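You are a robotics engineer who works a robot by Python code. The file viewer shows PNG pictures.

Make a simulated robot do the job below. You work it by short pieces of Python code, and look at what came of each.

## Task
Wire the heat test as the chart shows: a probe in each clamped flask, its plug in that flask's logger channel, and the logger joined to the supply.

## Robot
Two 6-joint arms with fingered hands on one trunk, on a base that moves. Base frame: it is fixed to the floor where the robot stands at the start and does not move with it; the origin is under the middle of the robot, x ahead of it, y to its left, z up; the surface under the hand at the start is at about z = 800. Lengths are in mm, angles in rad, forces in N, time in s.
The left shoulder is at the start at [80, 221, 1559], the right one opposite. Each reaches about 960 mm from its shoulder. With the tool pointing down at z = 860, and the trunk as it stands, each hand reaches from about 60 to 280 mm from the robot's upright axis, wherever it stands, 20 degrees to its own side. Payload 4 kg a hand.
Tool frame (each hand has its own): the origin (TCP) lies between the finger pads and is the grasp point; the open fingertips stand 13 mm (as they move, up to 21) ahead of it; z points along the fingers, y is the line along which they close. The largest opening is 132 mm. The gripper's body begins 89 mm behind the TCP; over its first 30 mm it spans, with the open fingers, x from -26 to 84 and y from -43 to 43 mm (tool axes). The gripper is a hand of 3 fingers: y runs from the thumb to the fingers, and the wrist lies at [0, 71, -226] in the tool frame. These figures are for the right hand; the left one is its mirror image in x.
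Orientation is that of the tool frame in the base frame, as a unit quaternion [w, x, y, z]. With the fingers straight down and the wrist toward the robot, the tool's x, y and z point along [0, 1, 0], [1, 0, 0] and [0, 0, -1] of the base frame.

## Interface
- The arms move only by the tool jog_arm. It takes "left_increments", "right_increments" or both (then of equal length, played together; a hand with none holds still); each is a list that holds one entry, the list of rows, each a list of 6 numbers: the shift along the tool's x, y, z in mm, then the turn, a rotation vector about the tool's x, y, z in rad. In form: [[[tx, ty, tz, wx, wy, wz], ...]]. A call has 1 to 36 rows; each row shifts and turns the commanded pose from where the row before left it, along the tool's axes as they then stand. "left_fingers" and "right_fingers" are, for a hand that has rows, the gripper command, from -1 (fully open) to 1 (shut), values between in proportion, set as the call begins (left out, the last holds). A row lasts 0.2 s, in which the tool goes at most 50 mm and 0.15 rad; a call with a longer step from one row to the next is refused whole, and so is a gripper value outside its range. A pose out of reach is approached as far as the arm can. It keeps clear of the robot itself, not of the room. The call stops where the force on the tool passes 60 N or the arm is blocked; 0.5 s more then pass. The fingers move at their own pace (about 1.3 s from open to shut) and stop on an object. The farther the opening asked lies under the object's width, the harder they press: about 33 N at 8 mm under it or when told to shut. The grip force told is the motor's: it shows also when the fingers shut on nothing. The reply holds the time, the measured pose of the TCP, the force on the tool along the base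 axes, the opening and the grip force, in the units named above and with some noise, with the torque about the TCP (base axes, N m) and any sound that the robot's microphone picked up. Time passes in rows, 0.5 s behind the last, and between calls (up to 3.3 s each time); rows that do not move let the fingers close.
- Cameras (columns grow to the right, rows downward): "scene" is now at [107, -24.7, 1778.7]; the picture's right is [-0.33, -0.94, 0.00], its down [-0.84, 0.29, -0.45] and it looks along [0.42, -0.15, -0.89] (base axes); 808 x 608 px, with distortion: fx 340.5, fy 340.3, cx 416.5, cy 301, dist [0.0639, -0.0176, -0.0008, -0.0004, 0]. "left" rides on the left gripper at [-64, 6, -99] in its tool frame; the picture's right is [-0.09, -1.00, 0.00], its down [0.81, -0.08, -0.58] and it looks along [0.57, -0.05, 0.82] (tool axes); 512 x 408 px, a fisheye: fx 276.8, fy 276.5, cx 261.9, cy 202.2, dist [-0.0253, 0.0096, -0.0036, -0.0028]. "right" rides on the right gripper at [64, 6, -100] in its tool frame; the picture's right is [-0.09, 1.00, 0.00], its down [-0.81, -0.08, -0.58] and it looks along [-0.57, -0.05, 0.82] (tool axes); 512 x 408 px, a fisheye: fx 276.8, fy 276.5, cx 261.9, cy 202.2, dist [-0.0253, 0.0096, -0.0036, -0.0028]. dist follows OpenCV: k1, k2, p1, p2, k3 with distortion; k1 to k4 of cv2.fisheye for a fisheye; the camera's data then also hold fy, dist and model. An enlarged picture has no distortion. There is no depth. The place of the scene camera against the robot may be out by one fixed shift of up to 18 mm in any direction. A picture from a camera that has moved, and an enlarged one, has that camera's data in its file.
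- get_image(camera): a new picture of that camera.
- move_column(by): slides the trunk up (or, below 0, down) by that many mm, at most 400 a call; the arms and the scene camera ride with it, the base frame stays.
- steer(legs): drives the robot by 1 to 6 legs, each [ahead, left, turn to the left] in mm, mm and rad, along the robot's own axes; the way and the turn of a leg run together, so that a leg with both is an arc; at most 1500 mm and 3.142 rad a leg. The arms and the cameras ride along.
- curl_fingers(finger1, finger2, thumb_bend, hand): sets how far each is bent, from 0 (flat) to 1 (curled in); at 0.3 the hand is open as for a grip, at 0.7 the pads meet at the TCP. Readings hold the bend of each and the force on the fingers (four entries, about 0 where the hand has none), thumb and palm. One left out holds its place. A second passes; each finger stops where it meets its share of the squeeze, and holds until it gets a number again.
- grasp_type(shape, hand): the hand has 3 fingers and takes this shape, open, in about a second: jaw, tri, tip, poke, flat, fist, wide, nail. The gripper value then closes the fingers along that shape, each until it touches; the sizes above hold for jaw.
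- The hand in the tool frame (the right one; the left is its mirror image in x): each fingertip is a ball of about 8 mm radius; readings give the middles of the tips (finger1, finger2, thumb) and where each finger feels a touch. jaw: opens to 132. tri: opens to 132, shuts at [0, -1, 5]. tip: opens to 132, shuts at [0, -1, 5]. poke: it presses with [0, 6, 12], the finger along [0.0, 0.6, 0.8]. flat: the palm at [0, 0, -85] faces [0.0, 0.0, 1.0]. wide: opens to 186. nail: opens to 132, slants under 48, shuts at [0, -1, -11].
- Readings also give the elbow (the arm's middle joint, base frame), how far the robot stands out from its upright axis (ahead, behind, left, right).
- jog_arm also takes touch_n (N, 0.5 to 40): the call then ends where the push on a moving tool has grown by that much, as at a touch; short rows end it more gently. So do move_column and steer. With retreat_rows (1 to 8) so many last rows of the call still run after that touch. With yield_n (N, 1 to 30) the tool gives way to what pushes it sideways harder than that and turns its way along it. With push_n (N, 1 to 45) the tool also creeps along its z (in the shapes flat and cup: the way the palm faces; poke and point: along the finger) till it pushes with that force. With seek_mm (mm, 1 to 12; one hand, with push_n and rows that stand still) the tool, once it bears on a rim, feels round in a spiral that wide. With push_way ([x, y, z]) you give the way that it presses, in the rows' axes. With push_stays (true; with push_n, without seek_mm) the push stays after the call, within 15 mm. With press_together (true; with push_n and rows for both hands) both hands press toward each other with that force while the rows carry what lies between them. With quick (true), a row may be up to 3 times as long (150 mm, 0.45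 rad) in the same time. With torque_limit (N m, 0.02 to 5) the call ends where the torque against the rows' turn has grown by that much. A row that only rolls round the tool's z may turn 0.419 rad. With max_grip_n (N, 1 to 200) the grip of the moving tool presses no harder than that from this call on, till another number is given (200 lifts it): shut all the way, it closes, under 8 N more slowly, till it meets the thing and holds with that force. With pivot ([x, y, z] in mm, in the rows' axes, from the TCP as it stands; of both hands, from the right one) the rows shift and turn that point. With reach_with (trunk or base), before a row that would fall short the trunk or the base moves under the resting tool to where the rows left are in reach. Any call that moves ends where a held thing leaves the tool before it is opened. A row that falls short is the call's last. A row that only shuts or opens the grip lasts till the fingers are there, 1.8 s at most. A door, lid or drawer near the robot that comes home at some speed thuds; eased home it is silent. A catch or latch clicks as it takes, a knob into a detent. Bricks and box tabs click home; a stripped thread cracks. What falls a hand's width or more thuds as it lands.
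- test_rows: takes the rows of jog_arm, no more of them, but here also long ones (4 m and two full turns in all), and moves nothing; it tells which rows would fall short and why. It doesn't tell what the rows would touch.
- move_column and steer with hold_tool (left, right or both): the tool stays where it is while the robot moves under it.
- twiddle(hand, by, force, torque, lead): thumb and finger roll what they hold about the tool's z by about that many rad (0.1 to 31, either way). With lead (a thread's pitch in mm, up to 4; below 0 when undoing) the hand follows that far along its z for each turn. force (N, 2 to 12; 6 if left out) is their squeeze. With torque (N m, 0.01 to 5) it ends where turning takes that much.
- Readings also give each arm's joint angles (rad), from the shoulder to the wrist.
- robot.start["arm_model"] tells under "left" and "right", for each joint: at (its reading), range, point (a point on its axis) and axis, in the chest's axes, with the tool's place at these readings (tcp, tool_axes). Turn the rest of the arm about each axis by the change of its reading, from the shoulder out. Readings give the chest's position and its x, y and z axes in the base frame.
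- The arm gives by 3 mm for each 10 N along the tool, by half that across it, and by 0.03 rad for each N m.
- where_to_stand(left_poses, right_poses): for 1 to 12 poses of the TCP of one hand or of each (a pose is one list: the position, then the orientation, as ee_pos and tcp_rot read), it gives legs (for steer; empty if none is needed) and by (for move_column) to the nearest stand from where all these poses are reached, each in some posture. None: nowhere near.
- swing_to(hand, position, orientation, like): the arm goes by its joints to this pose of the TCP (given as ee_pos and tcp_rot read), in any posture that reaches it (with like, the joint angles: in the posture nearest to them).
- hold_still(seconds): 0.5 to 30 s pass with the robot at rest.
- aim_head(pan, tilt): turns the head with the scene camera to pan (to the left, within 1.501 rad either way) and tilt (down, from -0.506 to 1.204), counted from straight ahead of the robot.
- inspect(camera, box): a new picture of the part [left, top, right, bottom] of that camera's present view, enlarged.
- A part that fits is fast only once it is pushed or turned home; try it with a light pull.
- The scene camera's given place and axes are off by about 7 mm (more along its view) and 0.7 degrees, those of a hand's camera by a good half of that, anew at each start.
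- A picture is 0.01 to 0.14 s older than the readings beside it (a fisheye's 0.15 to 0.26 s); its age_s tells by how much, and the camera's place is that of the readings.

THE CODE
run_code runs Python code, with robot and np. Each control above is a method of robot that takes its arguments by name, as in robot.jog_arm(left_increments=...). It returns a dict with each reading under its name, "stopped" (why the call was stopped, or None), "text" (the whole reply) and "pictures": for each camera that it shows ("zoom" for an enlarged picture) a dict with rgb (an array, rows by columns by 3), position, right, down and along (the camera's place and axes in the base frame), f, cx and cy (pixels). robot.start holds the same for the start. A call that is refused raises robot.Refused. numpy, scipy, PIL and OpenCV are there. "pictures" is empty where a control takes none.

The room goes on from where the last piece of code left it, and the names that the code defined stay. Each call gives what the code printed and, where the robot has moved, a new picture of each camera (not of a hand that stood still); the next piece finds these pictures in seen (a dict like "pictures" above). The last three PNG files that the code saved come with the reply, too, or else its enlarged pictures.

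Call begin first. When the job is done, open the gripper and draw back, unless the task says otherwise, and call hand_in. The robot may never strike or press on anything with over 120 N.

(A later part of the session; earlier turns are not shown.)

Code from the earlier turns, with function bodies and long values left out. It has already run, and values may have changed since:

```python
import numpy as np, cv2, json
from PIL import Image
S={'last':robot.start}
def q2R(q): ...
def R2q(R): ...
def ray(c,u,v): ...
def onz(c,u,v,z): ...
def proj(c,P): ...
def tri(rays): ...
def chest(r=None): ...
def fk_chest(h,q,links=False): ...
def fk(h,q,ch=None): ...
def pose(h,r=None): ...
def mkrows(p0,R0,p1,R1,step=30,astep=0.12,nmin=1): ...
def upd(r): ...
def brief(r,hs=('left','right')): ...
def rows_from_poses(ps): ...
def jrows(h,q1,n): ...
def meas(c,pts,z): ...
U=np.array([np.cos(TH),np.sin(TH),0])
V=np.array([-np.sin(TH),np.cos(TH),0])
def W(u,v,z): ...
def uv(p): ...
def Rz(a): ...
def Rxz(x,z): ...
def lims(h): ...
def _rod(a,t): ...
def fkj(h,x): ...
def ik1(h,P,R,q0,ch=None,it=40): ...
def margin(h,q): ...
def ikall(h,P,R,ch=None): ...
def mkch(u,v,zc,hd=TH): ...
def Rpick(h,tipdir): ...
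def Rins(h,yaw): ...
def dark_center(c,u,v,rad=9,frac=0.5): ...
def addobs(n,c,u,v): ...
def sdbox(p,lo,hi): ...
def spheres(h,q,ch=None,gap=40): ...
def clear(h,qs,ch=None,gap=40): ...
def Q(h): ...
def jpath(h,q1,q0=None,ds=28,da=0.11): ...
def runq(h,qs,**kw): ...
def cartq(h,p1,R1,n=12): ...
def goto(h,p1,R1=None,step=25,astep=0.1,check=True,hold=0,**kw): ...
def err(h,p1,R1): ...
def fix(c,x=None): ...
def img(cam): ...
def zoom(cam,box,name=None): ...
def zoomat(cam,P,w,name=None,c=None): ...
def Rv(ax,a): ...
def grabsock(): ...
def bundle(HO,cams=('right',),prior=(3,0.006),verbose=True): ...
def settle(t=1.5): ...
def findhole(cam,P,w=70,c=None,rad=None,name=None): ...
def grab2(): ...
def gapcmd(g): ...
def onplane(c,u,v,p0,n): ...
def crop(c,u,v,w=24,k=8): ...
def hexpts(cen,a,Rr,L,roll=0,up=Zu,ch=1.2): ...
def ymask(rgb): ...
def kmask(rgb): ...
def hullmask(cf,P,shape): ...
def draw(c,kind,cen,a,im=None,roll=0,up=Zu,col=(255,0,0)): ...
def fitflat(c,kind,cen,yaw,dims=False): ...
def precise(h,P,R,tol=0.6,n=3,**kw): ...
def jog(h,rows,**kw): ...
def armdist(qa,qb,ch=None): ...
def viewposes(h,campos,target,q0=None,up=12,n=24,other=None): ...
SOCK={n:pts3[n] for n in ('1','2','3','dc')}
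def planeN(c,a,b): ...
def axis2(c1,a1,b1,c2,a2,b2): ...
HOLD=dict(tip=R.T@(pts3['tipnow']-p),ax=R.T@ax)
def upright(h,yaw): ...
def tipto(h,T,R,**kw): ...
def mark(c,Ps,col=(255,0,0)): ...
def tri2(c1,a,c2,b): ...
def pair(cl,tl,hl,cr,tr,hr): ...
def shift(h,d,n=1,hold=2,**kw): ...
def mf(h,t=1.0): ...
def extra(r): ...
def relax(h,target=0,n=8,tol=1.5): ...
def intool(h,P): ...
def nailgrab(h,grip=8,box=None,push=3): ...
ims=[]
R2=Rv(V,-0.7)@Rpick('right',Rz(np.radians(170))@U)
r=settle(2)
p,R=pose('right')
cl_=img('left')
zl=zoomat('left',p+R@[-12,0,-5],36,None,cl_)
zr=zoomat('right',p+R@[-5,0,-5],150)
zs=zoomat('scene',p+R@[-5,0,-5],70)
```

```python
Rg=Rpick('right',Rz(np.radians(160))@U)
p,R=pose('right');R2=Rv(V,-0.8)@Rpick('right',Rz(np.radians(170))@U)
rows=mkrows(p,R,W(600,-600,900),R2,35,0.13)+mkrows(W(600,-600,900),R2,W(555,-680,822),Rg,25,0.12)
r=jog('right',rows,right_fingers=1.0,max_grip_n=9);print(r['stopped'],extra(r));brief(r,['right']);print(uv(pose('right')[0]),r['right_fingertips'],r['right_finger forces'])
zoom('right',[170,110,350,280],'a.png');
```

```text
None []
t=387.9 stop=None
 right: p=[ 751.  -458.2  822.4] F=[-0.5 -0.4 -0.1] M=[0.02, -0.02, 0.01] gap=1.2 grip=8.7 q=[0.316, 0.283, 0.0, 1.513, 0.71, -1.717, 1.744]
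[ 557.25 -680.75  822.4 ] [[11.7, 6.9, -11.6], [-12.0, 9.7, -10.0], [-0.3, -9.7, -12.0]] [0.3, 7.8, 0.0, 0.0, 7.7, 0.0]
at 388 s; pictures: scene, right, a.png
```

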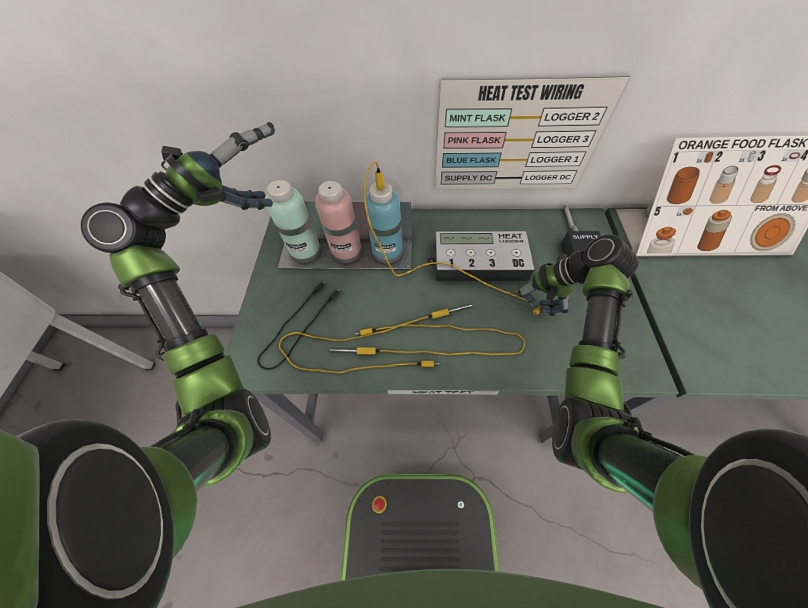

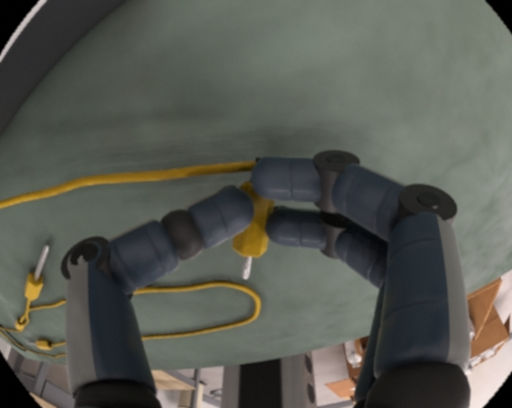

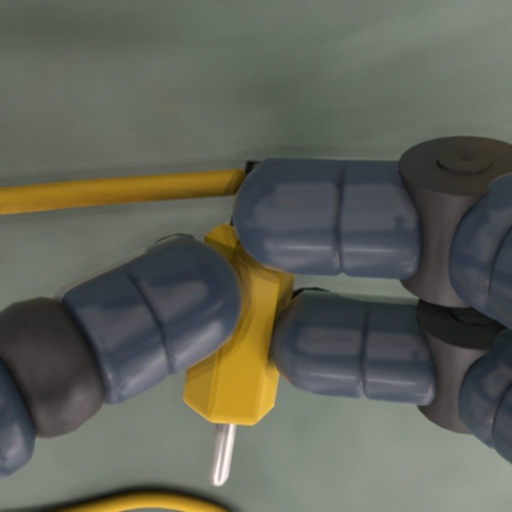

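```python
r=jog('right',[[0,0,1.0,0,0,0]]*16,touch_n=2.0);r=settle(.5);print(r['stopped'],uv(pose('right')[0]))
r=jog('right',[[0]*6]*5,right_fingers=gapcmd(26));r=jog('right',[[0,0,-4,0,0,0]]*5);r=settle(1.5)
p,R=pose('right');g=np.r_[(p-9*R[:,0])[:2],803.5];zp=zoomat('right',g,170);cen,a=fitflat(zp,'plug',g,np.radians(145));print(intool('right',cen))
Image.fromarray(draw(zp,'plug',cen,a)).save('a.png')
```

```text
None [ 555.6  -681.23  805.8 ]
plug cen [ 544.54 -673.54  803.54] yaw 145.7 R,L 7.55 30 misfit 0.099
[-13.82  -3.31  23.31]
at 397 s; pictures: scene, right, a.png
```

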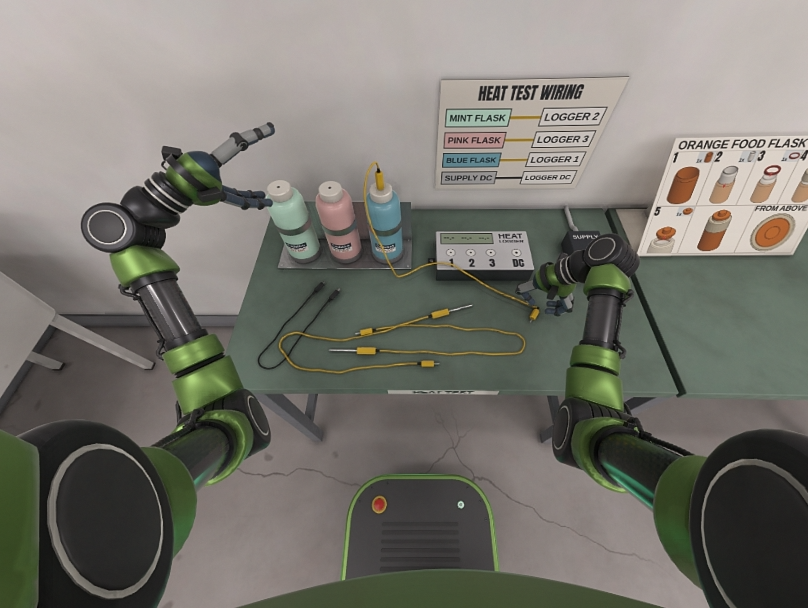

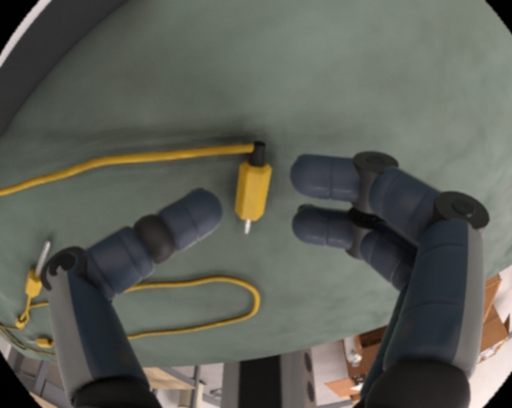

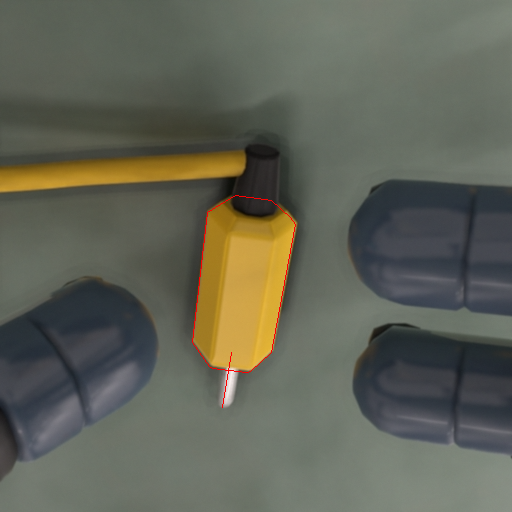

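```python
Rg=Rpick('right',a);P=cen-3.0*a+0.3*Rg[:,1];P[2]=820
r=precise('right',P,Rg,right_fingers=gapcmd(22));r=settle(1.5)
zp=zoomat('right',cen,150);cen,a=fitflat(zp,'plug',cen,np.radians(145));e=intool('right',cen);print(e)
if abs(e[0]+3)>0.7: r=jog('right',[[e[0]+3,0,0,0,0,0],[0]*6]);print(intool('right',cen))
nailgrab('right')
ims=[]
for g,t in ((12,2),(12,10)):
    r=jog('right',[[0]*6]*6,right_fingers=1.0,max_grip_n=g);r=settle(t);print(r['right_finger_gap'],r['right_gripper_force'],r['right_fingertips'],r['right_finger forces'],r.get('right_touch'))
    ims.append(zoom('right',[190,130,330,270])['rgb'])
Image.fromarray(np.hstack(ims)).save('b.png')
```

```text
plug cen [ 543.99 -672.77  803.54] yaw 145.7 R,L 7.55 30 misfit 0.082
[-2.78 -0.98 16.64]
down [ 545.44 -675.45  799.6 ] [0.1, 0.0, 0.0, 0.0, 1.4, 0.1]
shut [ 545.52 -673.99  798.3 ] 10.8 4.6 [[12.3, 13.4, -11.0], [-11.4, 13.1, -10.5], [0.2, -14.0, -12.9]] [2.1, 3.4, 0.0, 0.0, 5.0, 0.1]
None
lift [ 546.09 -675.99  807.9 ] 8.2 8.0 [[12.3, 12.6, -10.2], [-12.2, 12.8, -11.6], [-0.5, -12.0, -12.4]] [2.7, 2.7, 0.0, 0.0, 5.2, 0.0] [[10.0, 5.5, -4.7], [-8.6, 6.2, -4.4], [-0.8, -6.9, -8.9]]
6.8 11.8 [[12.3, 12.6, -10.2], [-12.2, 10.5, -11.1], [0.2, -11.6, -13.2]] [5.0, 5.0, 0.0, 0.0, 9.7, 0.1] [[11.1, 6.4, -3.8], [-9.8, 6.1, -4.2], [0.5, -5.5, -9.6]]
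6.5 12.0 [[11.3, 10.2, -10.5], [-12.2, 10.5, -11.1], [0.3, -11.8, -11.8]] [4.8, 5.7, 0.0, 0.0, 10.4, 0.0] [[10.9, 6.1, -4.7], [-8.8, 6.2, -4.0], [0.6, -6.3, -8.3]]
at 427 s; pictures: scene, right, a.png, b.png
```

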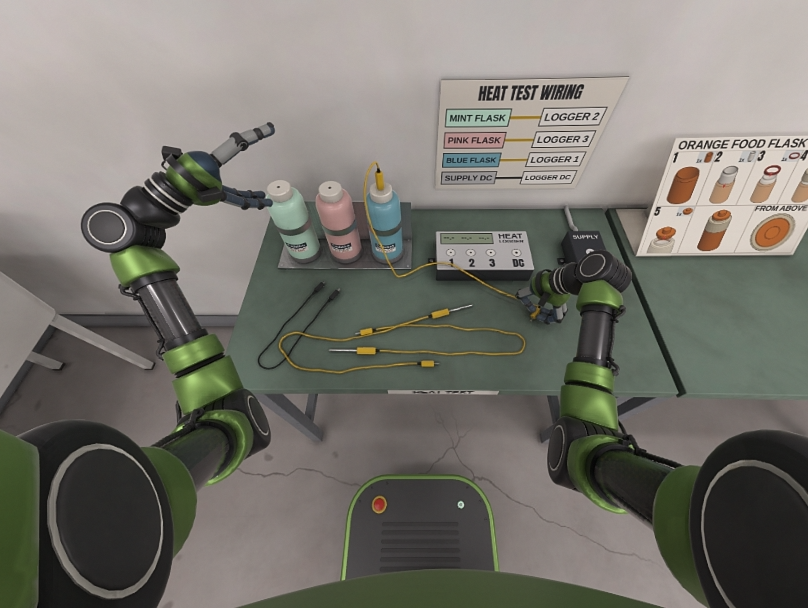

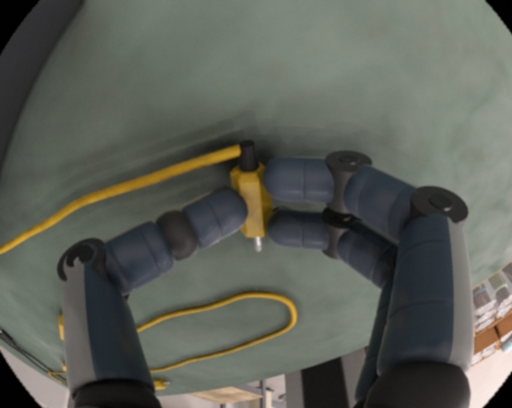

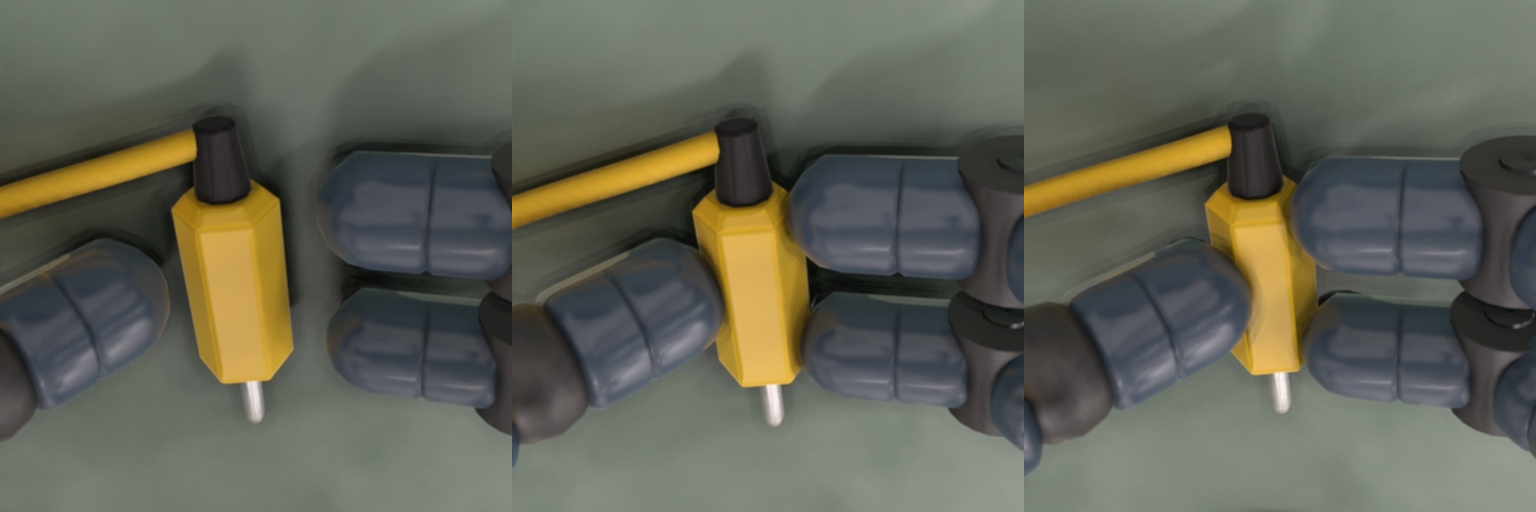

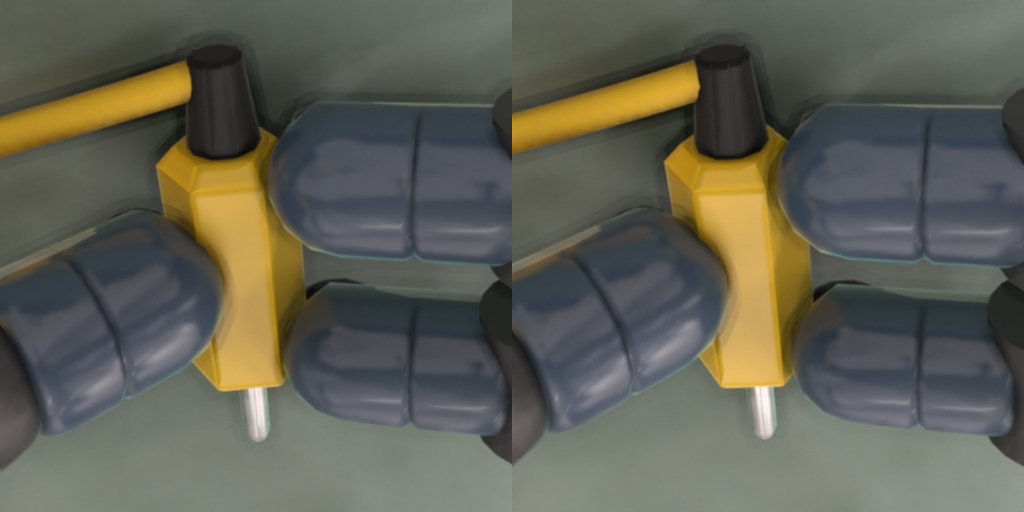

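```python
r=shift('right',W(0,0,70),6,hold=0)
r=goto('right',W(600,-620,1000),R2,step=16,astep=0.07);print(r['right_finger_gap'],r['right_finger forces'])
r=goto('right',W(680,-430,1070),Rins('right',0),step=16,astep=0.07);r=settle(2);brief(r,['right']);print(r['right_finger forces'])
p,R=pose('right');cl_=img('left')
zl=zoomat('left',p+R@[-5,0,-5],36,None,cl_);zr=zoomat('right',p+R@[-3,0,-5],130)
big=lambda c,k=1.5:cv2.resize(c['rgb'],None,fx=k,fy=k,interpolation=cv2.INTER_CUBIC)
Image.fromarray(np.hstack([zl['rgb'],zr['rgb']])).save('a.png')
```

```text
6.5 [4.4, 6.0, 0.0, 0.0, 9.9, 0.1]
t=437.1 stop=None
 right: p=[ 783.3 -181.6 1071.9] F=[-0.1  0.1 -0.8] M=[0.02, -0.01, 0.02] gap=6.5 grip=12.3 q=[-0.246, 0.059, 0.0, 1.871, 0.949, -0.567, 0.707]
[4.4, 6.1, 0.0, 0.1, 10.0, 0.1]
at 437 s; pictures: scene, right, a.png
```

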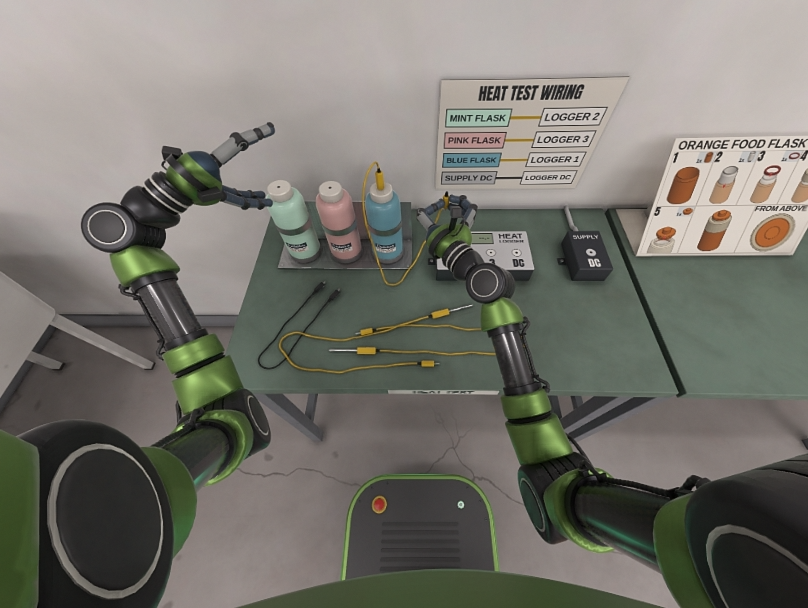

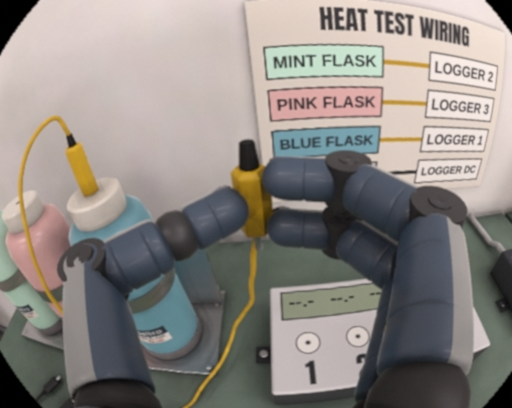

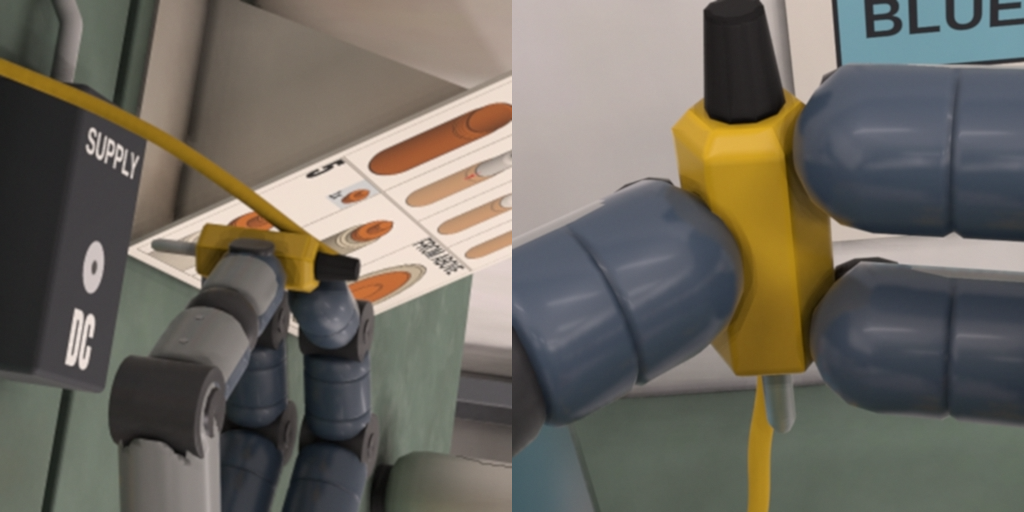

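```python
def sethold(h,cl,tl,bl,cr,tr,br):
    p,R=pose(h);T,e=tri2(cl,tl,cr,tr);B,e2=tri2(cl,bl,cr,br);ax=axis2(cl,tl,bl,cr,tr,br)
    HOLD.update(tip=R.T@(T-p),ax=R.T@ax);print('tip',HOLD['tip'],np.round(e,1),'back',R.T@(B-p),np.round(e2,1),'ax',HOLD['ax']*100,'len',np.linalg.norm(T-B))
sethold('right',zl,(151,244),(358,269),zr,(273,433),(223,8))
Ri=upright('right',0);print(uv(Ri[:,2]),uv(Ri[:,1]))
Pf=SOCK['1']+[0,0,-14]-Ri@HOLD['tip'];qf=ik1('right',Pf,Ri,Q('right'))[0];print(uv(Pf),qf,[(n,uv(p_).round(),r_) for n,p_,r_ in spheres('right',qf,gap=7)])
```

```text
tip [-30.96  -1.26  -4.47] [0.9 0.9] back [23.47 -0.22 -5.05] [1. 1.] ax [-99.98  -1.88   0.62] len 54.43530929966338
[ 1.   -0.   -0.01] [ 0.   -1.    0.02]
[ 719.71 -462.42  870.48] [-0.15  0.2   0.    1.11  1.95 -0.6  -0.47] [('f1', array([ 725., -474.,  883.]), 8), ('f2', array([ 725., -474.,  859.]), 8), ('th', array([ 724., -451.,  870.]), 8), ('k1', array([ 685., -502.,  883.]), 12), ('k2', array([ 685., -502.,  860.]), 12), ('kt', array([ 685., -423.,  870.]), 13), ('cam', array([ 615., -467.,  935.]), 22), ('palmA', array([ 610., -480.,  872.]), 27), ('palmB', array([ 610., -444.,  871.]), 27), ('neck', array([ 570., -477.,  872.]), 40), ('wrist', array([ 494., -533.,  873.]), 55), ('fore', array([ 336., -557.,  936.]), 55), ('elbow', array([ 177., -581.,  999.]), 75)]
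at 437 s; pictures: none, as the robot has not moved
```

```python
p,R=pose('right');z=zoomat('left',p+R@[0,30,-150],190,None,cl_);zf=fix(z);im=big(z,1.7).copy()
for zz in range(0,-301,-50):
    yy=0 if zz>-130 else min(71,(-zz-140)*0.82)
    for x in range(-80,81,10):
        u,v=proj(zf,p+R@[x,max(yy,0),zz])[0]*1.7;cv2.circle(im,(int(u),int(v)),4 if x==0 else (3 if x%50==0 else 1),(255,0,0),-1)
Image.fromarray(im).save('a.png')
```

```text
at 437 s; pictures: a.png
```

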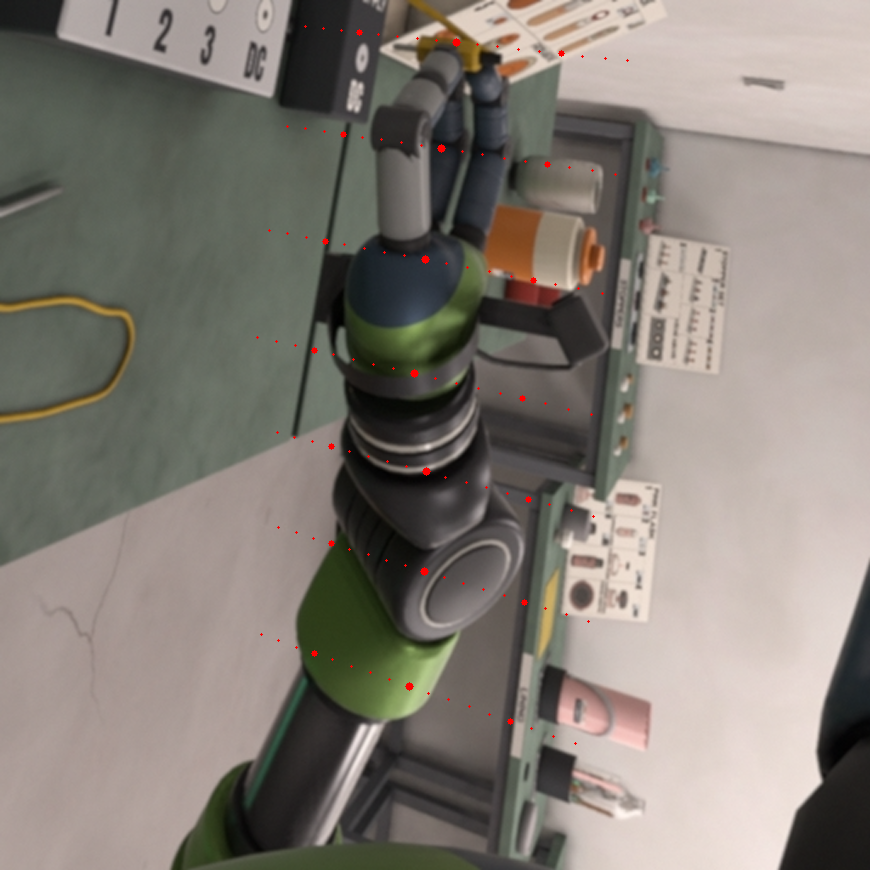

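```python
r=goto('right',SOCK['1']+W(-20,-30,90)-Ri@HOLD['tip'],Ri,step=16)
r=goto('right',SOCK['1']+[0,0,30]-Ri@HOLD['tip'],Ri,step=10)
r=tipto('right',SOCK['1']+[0,0,8],Ri,step=6);r=settle(2);brief(r,['right'])
p,R=pose('right');cl_=img('left');T=p+R@HOLD['tip'];print(uv(T-SOCK['1']))
zl=zoomat('left',SOCK['1']+[0,0,15],45,None,cl_);zr=zoomat('right',SOCK['1']+[0,0,10],90)
Image.fromarray(np.hstack([mark(zl,[T,SOCK['1']]),mark(zr,[T,SOCK['1']])])).save('a.png')
```

```text
t=446.0 stop=None
 right: p=[ 831.4 -198.6  892.2] F=[ 0.   0.7 -0.1] M=[-0.03, -0.01, -0.01] gap=6.4 grip=11.2 q=[-0.154, 0.157, 0.0, 1.232, 1.841, -0.56, -0.335]
[-0.78  0.12  7.73]
at 446 s; pictures: scene, right, a.png
```

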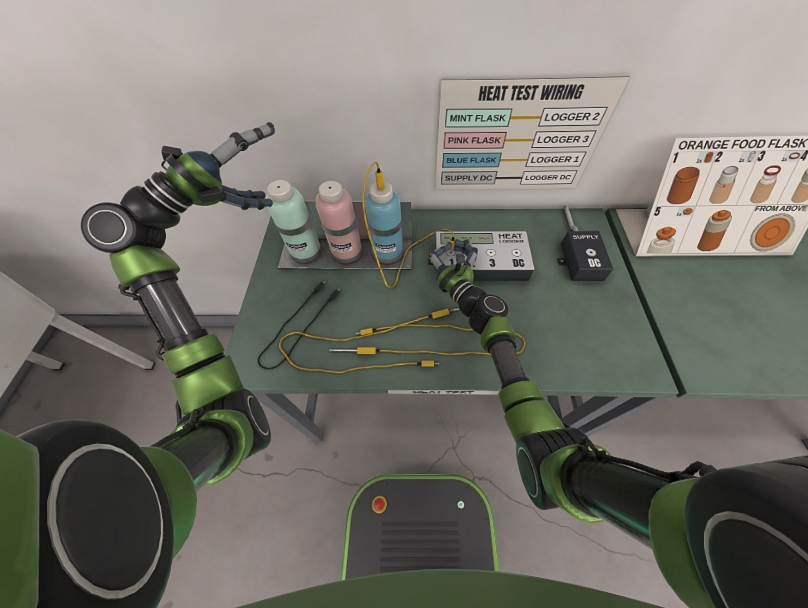

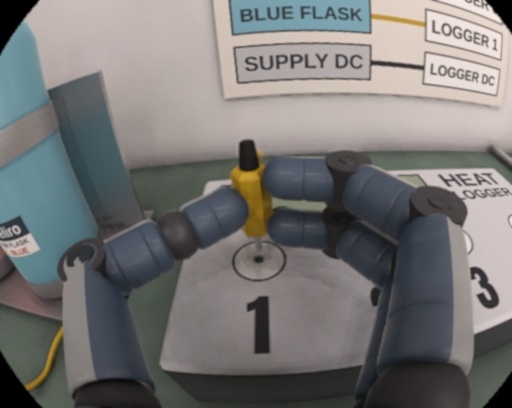

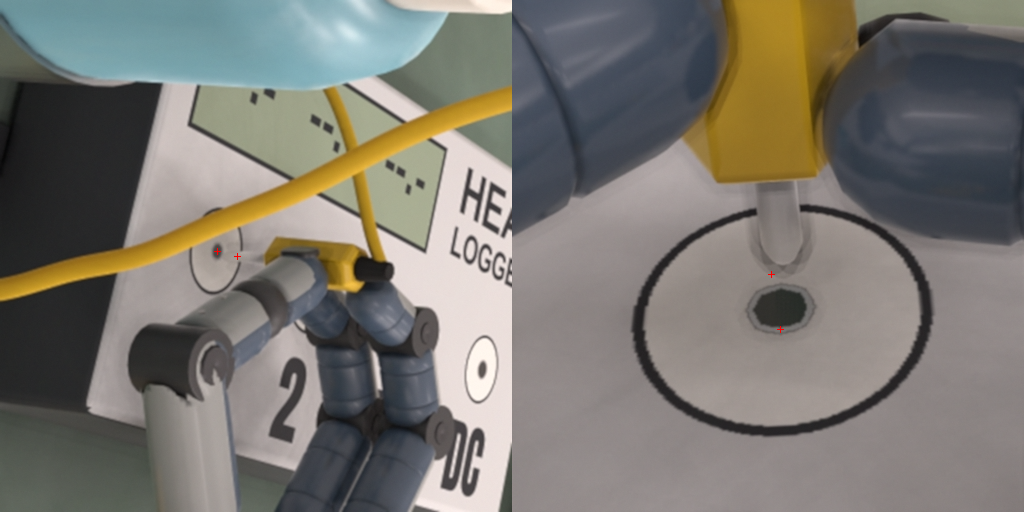

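```python
def enh(c,k=1.0,ctr=None,w=None):
    im=c['rgb']
    if ctr is not None:
        u,v=ctr;M=np.array([[k,0,256-u*k],[0,k,256-v*k]],float);im=cv2.warpAffine(im,M,(512,512),flags=cv2.INTER_CUBIC)
    g=im.astype(float);lo,hi=np.percentile(g[156:356,156:356],[3,99]);return (np.clip((g-lo)/(hi-lo),0,1)**1.5*255).astype(np.uint8)
hl=np.array(dark_center(zl,217,251,rad=9))+.5;hr=np.array(dark_center(zr,269,307,rad=38))+.5
T,H=pair(zl,(237,256),hl,zr,(272,264),hr)
Image.fromarray(enh(zl,4,(237,256))).save('b.png')
r=shift('right',H-T+[0,0,3],3);r=settle(1.5);print(uv(pose('right')[0]-p))
zl=zoomat('left',H+[0,0,5],30);zr=zoomat('right',H+[0,0,5],70)
Image.fromarray(np.hstack([enh(zl,3,proj(fix(zl),H)[0]),zr['rgb']])).save('a.png');print(proj(fix(zl),H))
```

```text
tip [ 714.82 -462.47  860.99] [0.6 0.6] hole [ 715.72 -461.57  854.38] [0.8 0.8] tip-hole [-0.9  -0.9   6.61]
[ 0.87  1.28 -3.1 ]
[[243.37 253.57]]
at 449 s; pictures: scene, right, b.png, a.png
```

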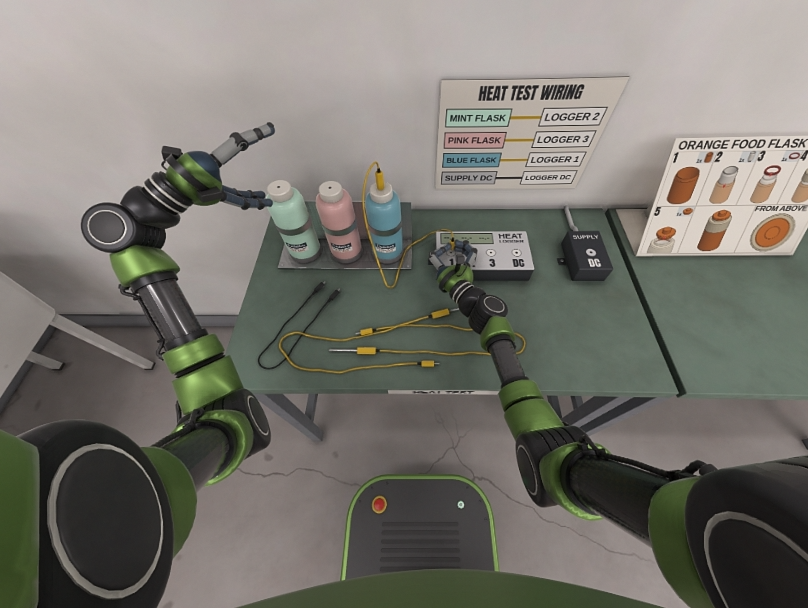

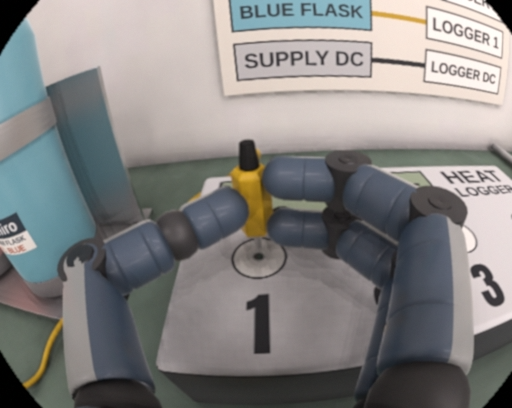

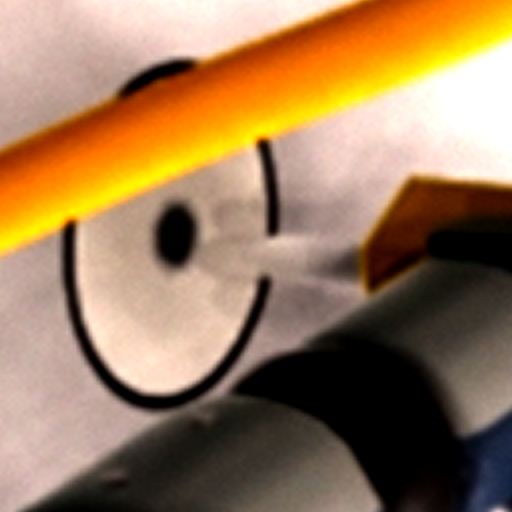

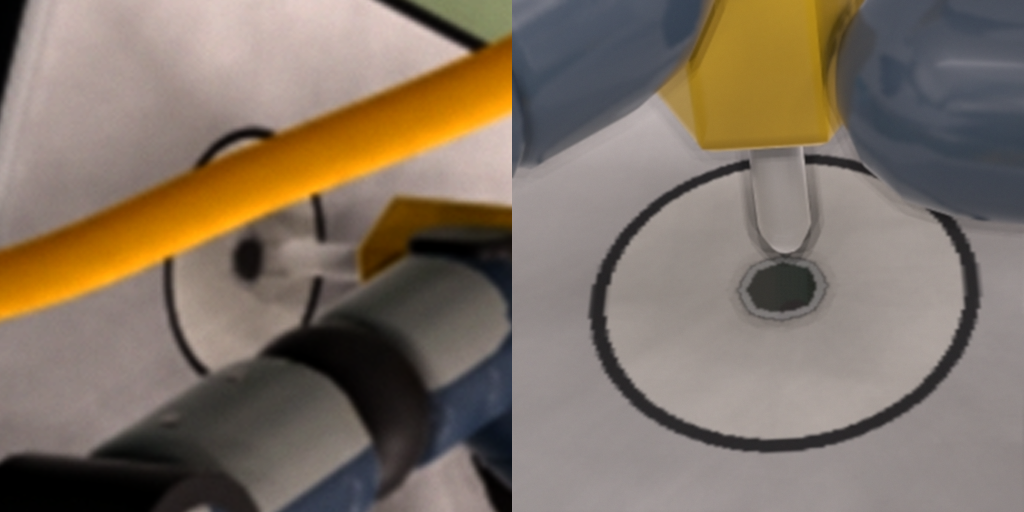

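```python
def feed(h,hole,n,step=1.5,fmax=13,fearly=4,dmin=2.5):
    for i in range(n):
        r=shift(h,[0,0,-step],2,hold=0);e=extra(r);F=mf(h,0.6);r=S['last'];e+=extra(r)
        p,R=pose(h);d=uv(p+R@HOLD['tip']-hole)
        print('tip',d,'F',F,'gap',r[h+'_finger_gap'],r[h+'_finger forces'],e)
        if F[2]>fmax or (d[2]>-dmin and F[2]>fearly):break
feed('right',H,15,fmax=11)
r=S['last'];print(r['right_touch'],r['right_moment'],uv(pose('right')[0]-H))
zl=zoomat('left',H+[0,0,10],45);zr=zoomat('right',H+[0,0,10],130)
Image.fromarray(np.hstack([zl['rgb'],zr['rgb']])).save('a.png')
```

```text
tip [ 0.5  -0.53  2.88] F [ 0.19 -0.35 -0.45] gap 6.4 [4.8, 5.6, 0.0, 0.0, 10.0, 0.0] []
tip [ 0.79 -0.63  1.88] F [ 0.13 -0.1  -0.33] gap 6.4 [4.8, 5.8, 0.1, 0.0, 10.0, 0.1] []
tip [-0.54 -0.16  0.58] F [-0.24 -0.05  0.34] gap 6.4 [4.8, 5.7, 0.1, 0.0, 9.9, 0.0] []
tip [-0.02  0.43 -0.92] F [-1.6   0.31  1.5 ] gap 6.4 [5.1, 5.6, 0.0, 0.0, 11.1, 0.0] []
tip [-1.04 -0.04 -2.83] F [-0.58  0.41  1.65] gap 6.4 [4.9, 6.2, 0.0, 0.0, 10.8, 0.0] []
tip [-1.45  0.28 -4.13] F [-0.64 -1.07  3.36] gap 6.6 [5.1, 6.4, 0.1, 0.0, 10.5, 0.1] []
tip [ 1.02  1.29 -5.62] F [-0.62  0.15  2.19] gap 6.8 [5.1, 6.1, 0.0, 0.1, 11.2, 0.0] []
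tip [ 0.63 -1.01 -7.12] F [-0.39  0.83  2.67] gap 6.8 [5.4, 5.7, 0.0, 0.0, 11.3, 0.1] []
tip [-0.65 -0.14 -7.92] F [-0.93  0.34  3.63] gap 6.5 [5.4, 5.5, 0.1, 0.0, 10.8, 0.0] []
tip [-0.55 -0.17 -8.22] F [-1.51  0.36  4.86] gap 6.5 [5.3, 5.6, 0.0, 0.1, 11.0, 0.1] []
tip [ 0.   -0.35 -9.63] F [-1.23  0.26  5.57] gap 6.4 [4.5, 5.4, 0.0, 0.1, 9.9, 0.0] []
tip [-0.73 -0.63 -9.33] F [-1.62  0.33  7.45] gap 6.4 [4.5, 5.5, 0.0, 0.0, 9.9, 0.0] []
tip [  0.43  -0.64 -11.74] F [-1.99  0.05 10.21] gap 6.4 [4.5, 6.8, 0.0, 0.1, 9.8, 0.1] []
tip [ -0.47   0.   -11.93] F [-2.52  0.03 10.38] gap 6.5 [4.3, 9.7, 0.0, 0.0, 9.3, 0.0] []
tip [ -0.44   0.06 -12.13] F [-2.93 -0.47 13.1 ] gap 6.4 [4.2, 11.2, 0.0, 0.0, 9.0, 0.0] []
[[9.0, 5.1, -6.1], [-10.6, 5.5, -5.1], [0.5, -5.7, -9.1]] [-0.26, 0.19, -0.05] [ 4.2  -0.46 18.82]
at 468 s; pictures: scene, right, a.png
```

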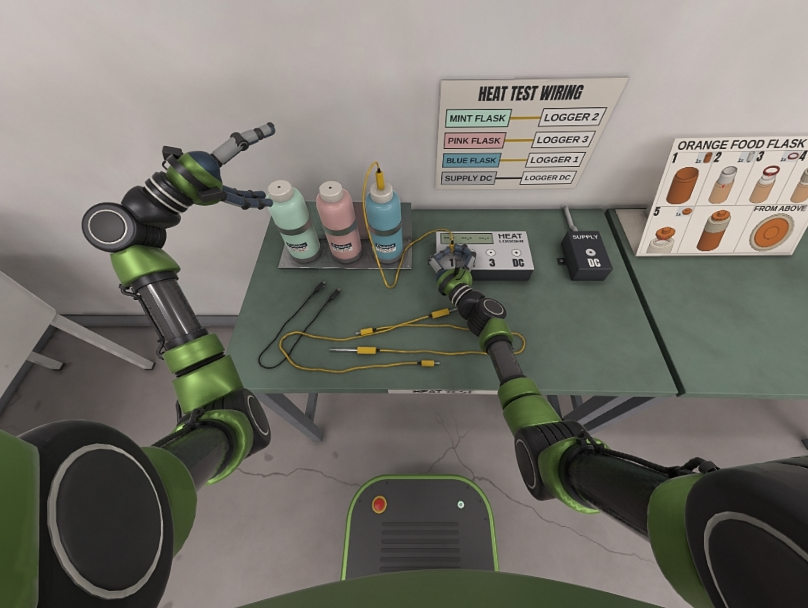

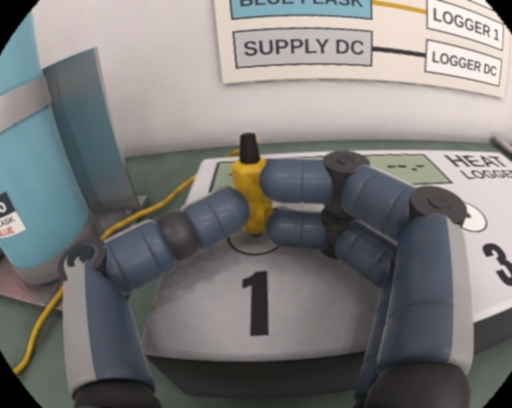

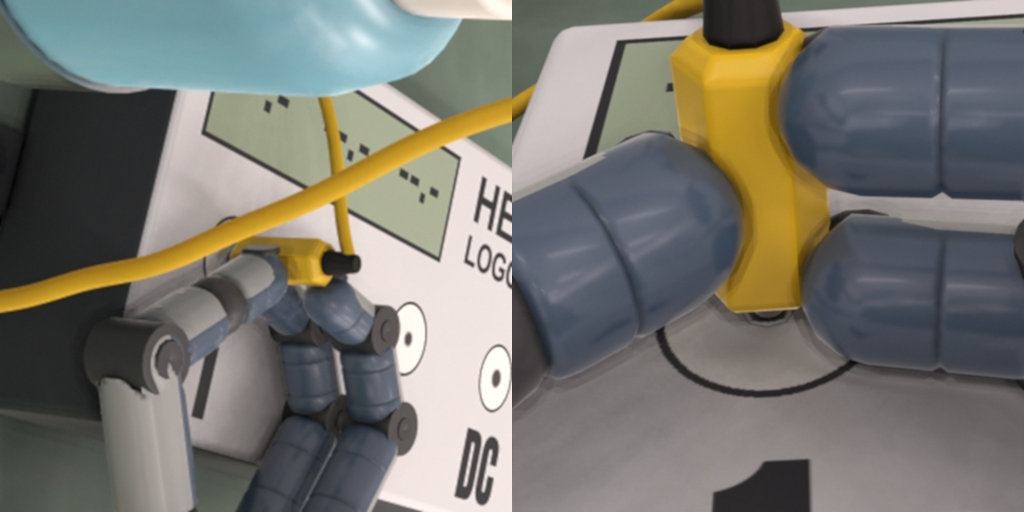

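```python
relax('right',0)
r=jog('right',[[0]*6]*5,right_fingers=gapcmd(21));p0=pose('right')[0];print(uv(p0-H))
r=settle(1);zl=zoomat('left',H+[0,0,10],45);zr=zoomat('right',H+[0,0,15],150);ims=[zl['rgb'],zr['rgb']]
r=precise('right',H+W(7.5,0,27.5),pose('right')[1],step=3);r=settle(1);print(uv(pose('right')[0]-H))
zr=zoomat('right',H+[0,0,15],150);ims.append(zr['rgb'])
Image.fromarray(np.hstack(ims)).save('a.png')
```

```text
relax F [-0.03  0.8   1.34] [ 719.73 -462.29  873.6 ]
[ 4.35 -0.94 19.52]
[ 7.46 -0.23 27.32]
at 478 s; pictures: scene, right, a.png
```

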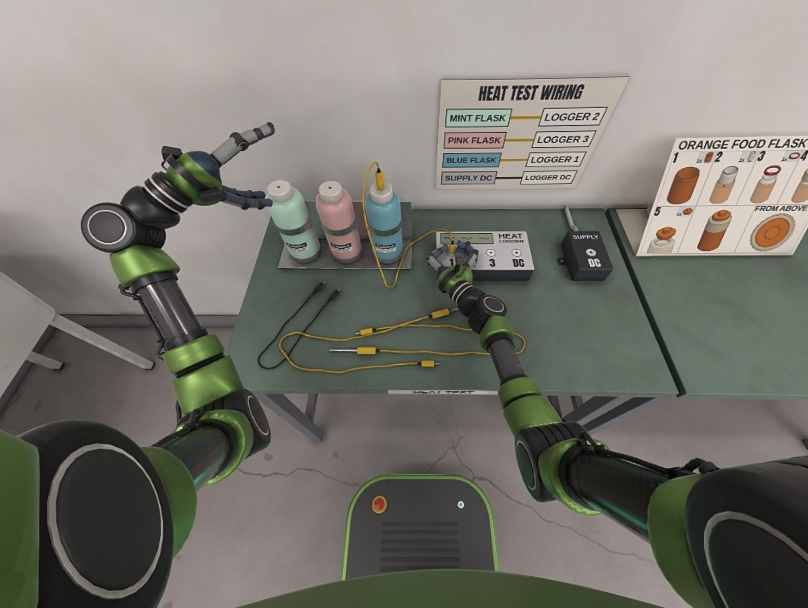

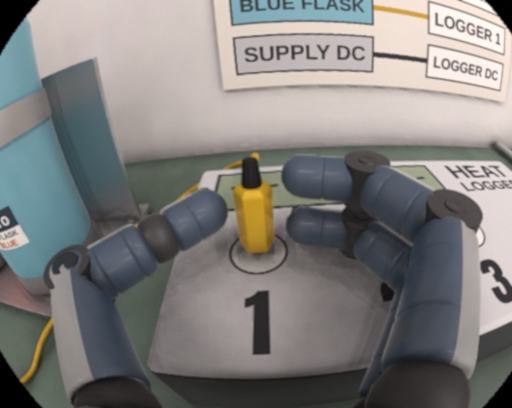

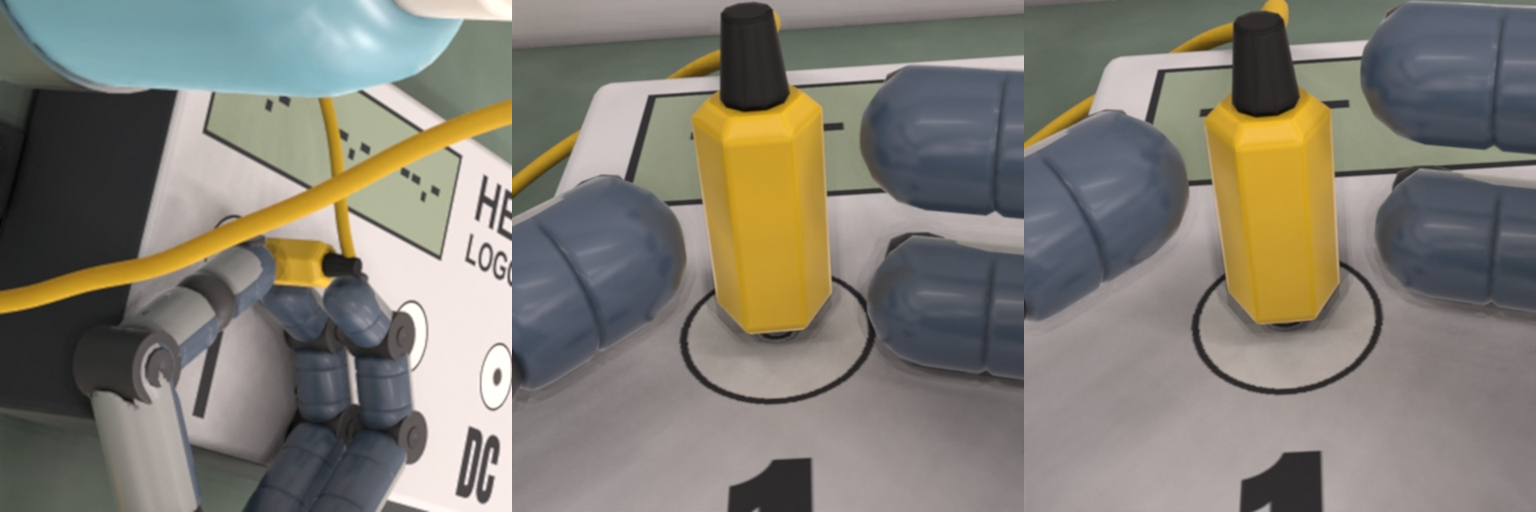

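```python
r=jog('right',[[0,-1,0,0,0,0],[0]*6])
r=jog('right',[[0]*6]*8,right_fingers=1.0,max_grip_n=14);F=mf('right');r=S['last'];print(F,r['right_finger_gap'],r['right_fingertips'],r['right_finger forces'],r.get('right_touch'))
p,R=pose('right');HOLD['tip']=R.T@(H+[0,0,-10]-p)
ims=[zoomat('right',H+[0,0,15],150)['rgb']]
feed('right',H,10,step=1.2,fmax=14)
ims.append(zoomat('right',H+[0,0,15],150)['rgb']);Image.fromarray(np.hstack(ims)).save('a.png');print(uv(pose('right')[0]-H))
```

```text
[-0.68 -0.39  0.43] 8.9 [[11.6, 11.5, -11.1], [-11.9, 10.8, -12.3], [-0.3, -12.0, -12.6]] [4.1, 4.1, 0.1, 0.0, 7.7, 0.0] [[6.5, 5.7, -5.9], [-10.4, 5.8, -8.9], [-0.2, -6.5, -10.2]]
tip [  0.25  -0.19 -10.1 ] F [-1.99 -0.44  2.47] gap 7.9 [5.5, 6.0, 0.0, 0.0, 10.6, 0.2] []
tip [  1.3    1.14 -11.11] F [-3.15  0.15  4.51] gap 7.9 [6.0, 6.2, 0.0, 0.0, 11.5, 0.1] []
tip [  1.48   1.19 -11.42] F [-3.77 -0.18  7.83] gap 8.0 [6.6, 6.7, 0.0, 0.0, 11.7, 0.0] []
tip [  1.26   1.17 -11.52] F [-3.09 -0.42  7.96] gap 7.9 [7.2, 6.3, 0.0, 0.1, 11.5, 0.1] []
tip [  1.45   1.58 -11.53] F [-2.62 -0.55  9.85] gap 7.9 [7.4, 6.1, 0.1, 0.0, 11.3, 0.0] []
tip [  1.17   1.99 -12.73] F [-3.87 -0.58 11.39] gap 7.5 [8.3, 6.1, 0.0, 0.1, 12.1, 0.0] []
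tip [ -0.47   0.75 -14.4 ] F [-3.1  -0.37  8.27] gap 7.4 [8.3, 5.9, 0.0, 0.1, 12.2, 0.0] ['heard: snap']
tip [  0.48   1.06 -15.8 ] F [-4.35 -0.36 10.15] gap 7.2 [9.0, 6.7, 0.1, 0.0, 12.5, 0.0] []
tip [  0.64   1.24 -15.92] F [-5.38 -1.02 13.11] gap 7.0 [9.1, 7.0, 0.0, 0.0, 12.8, 0.0] []
tip [  0.73   1.2  -16.22] F [-5.66 -1.68 14.79] gap 7.0 [9.4, 7.1, 0.0, 0.0, 13.1, 0.0] []
[ 7.17 -0.13 21.42]
at 494 s; pictures: scene, right, a.png
```

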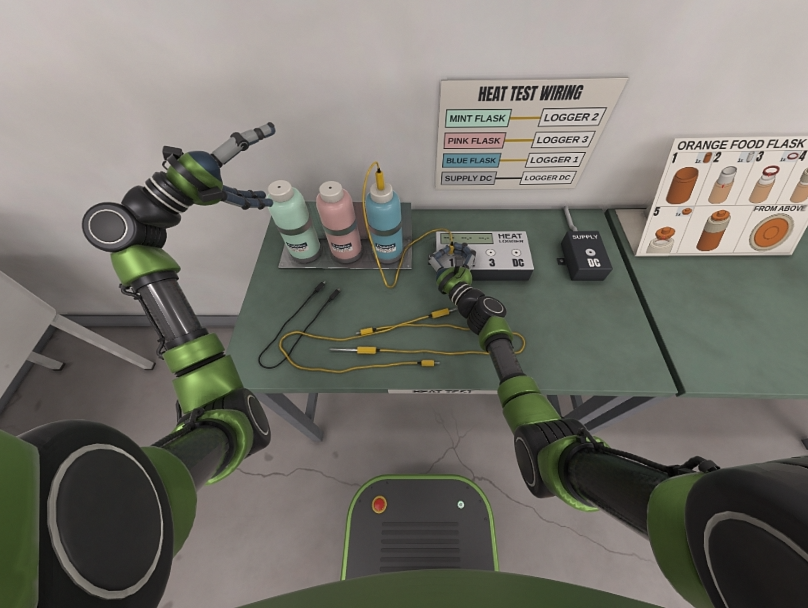

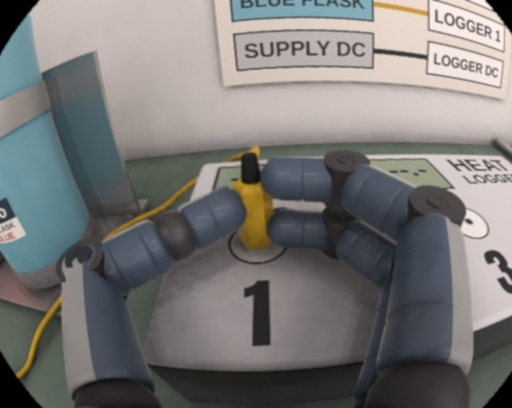

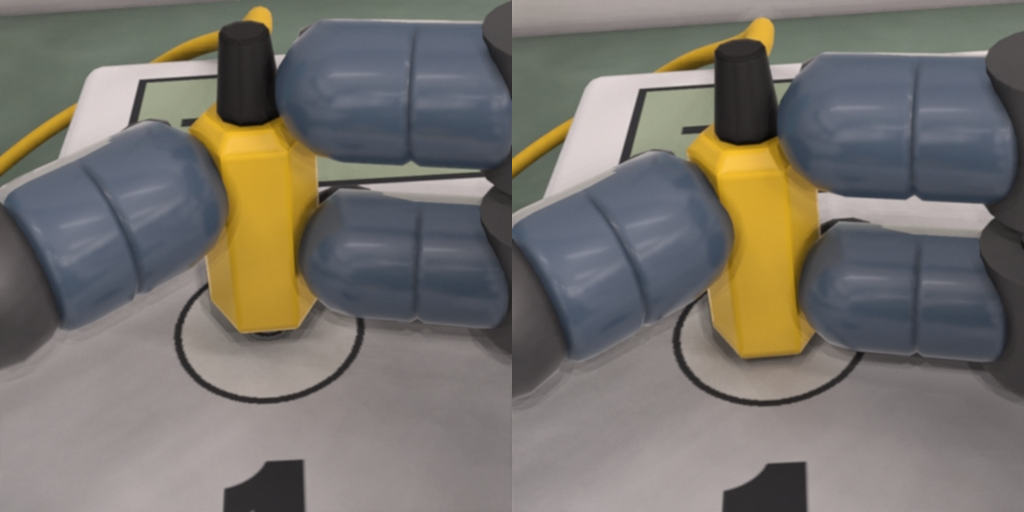

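```python
relax('right',-4);relax('right',0)
r=jog('right',[[0]*6]*5,right_fingers=gapcmd(30));print(extra(r))
r=shift('right',W(-25,0,10),5,hold=0,touch_n=4);print(r['stopped']);r=settle(1)
zl=zoomat('left',H+[0,0,10],45);zr=zoomat('right',H+[0,0,15],130);Image.fromarray(np.hstack([zl['rgb'],zr['rgb']])).save('a.png')
r=shift('right',W(-40,-20,90),6,hold=0)
r=goto('right',W(640,-700,1050),Rins('right',0));r=settle(1)
zs=zoom('scene',[240,150,580,405],'b.png');zs2=zoom('scene',[320,280,480,400],'c.png')
```

```text
relax F [-2.76  0.66 -1.49] [ 723.95 -463.24  880.5 ]
relax F [-3.69 -1.06 -1.47] [ 720.93 -462.18  879.8 ]
[]
None
at 515 s; pictures: scene, right, a.png, b.png, c.png
```

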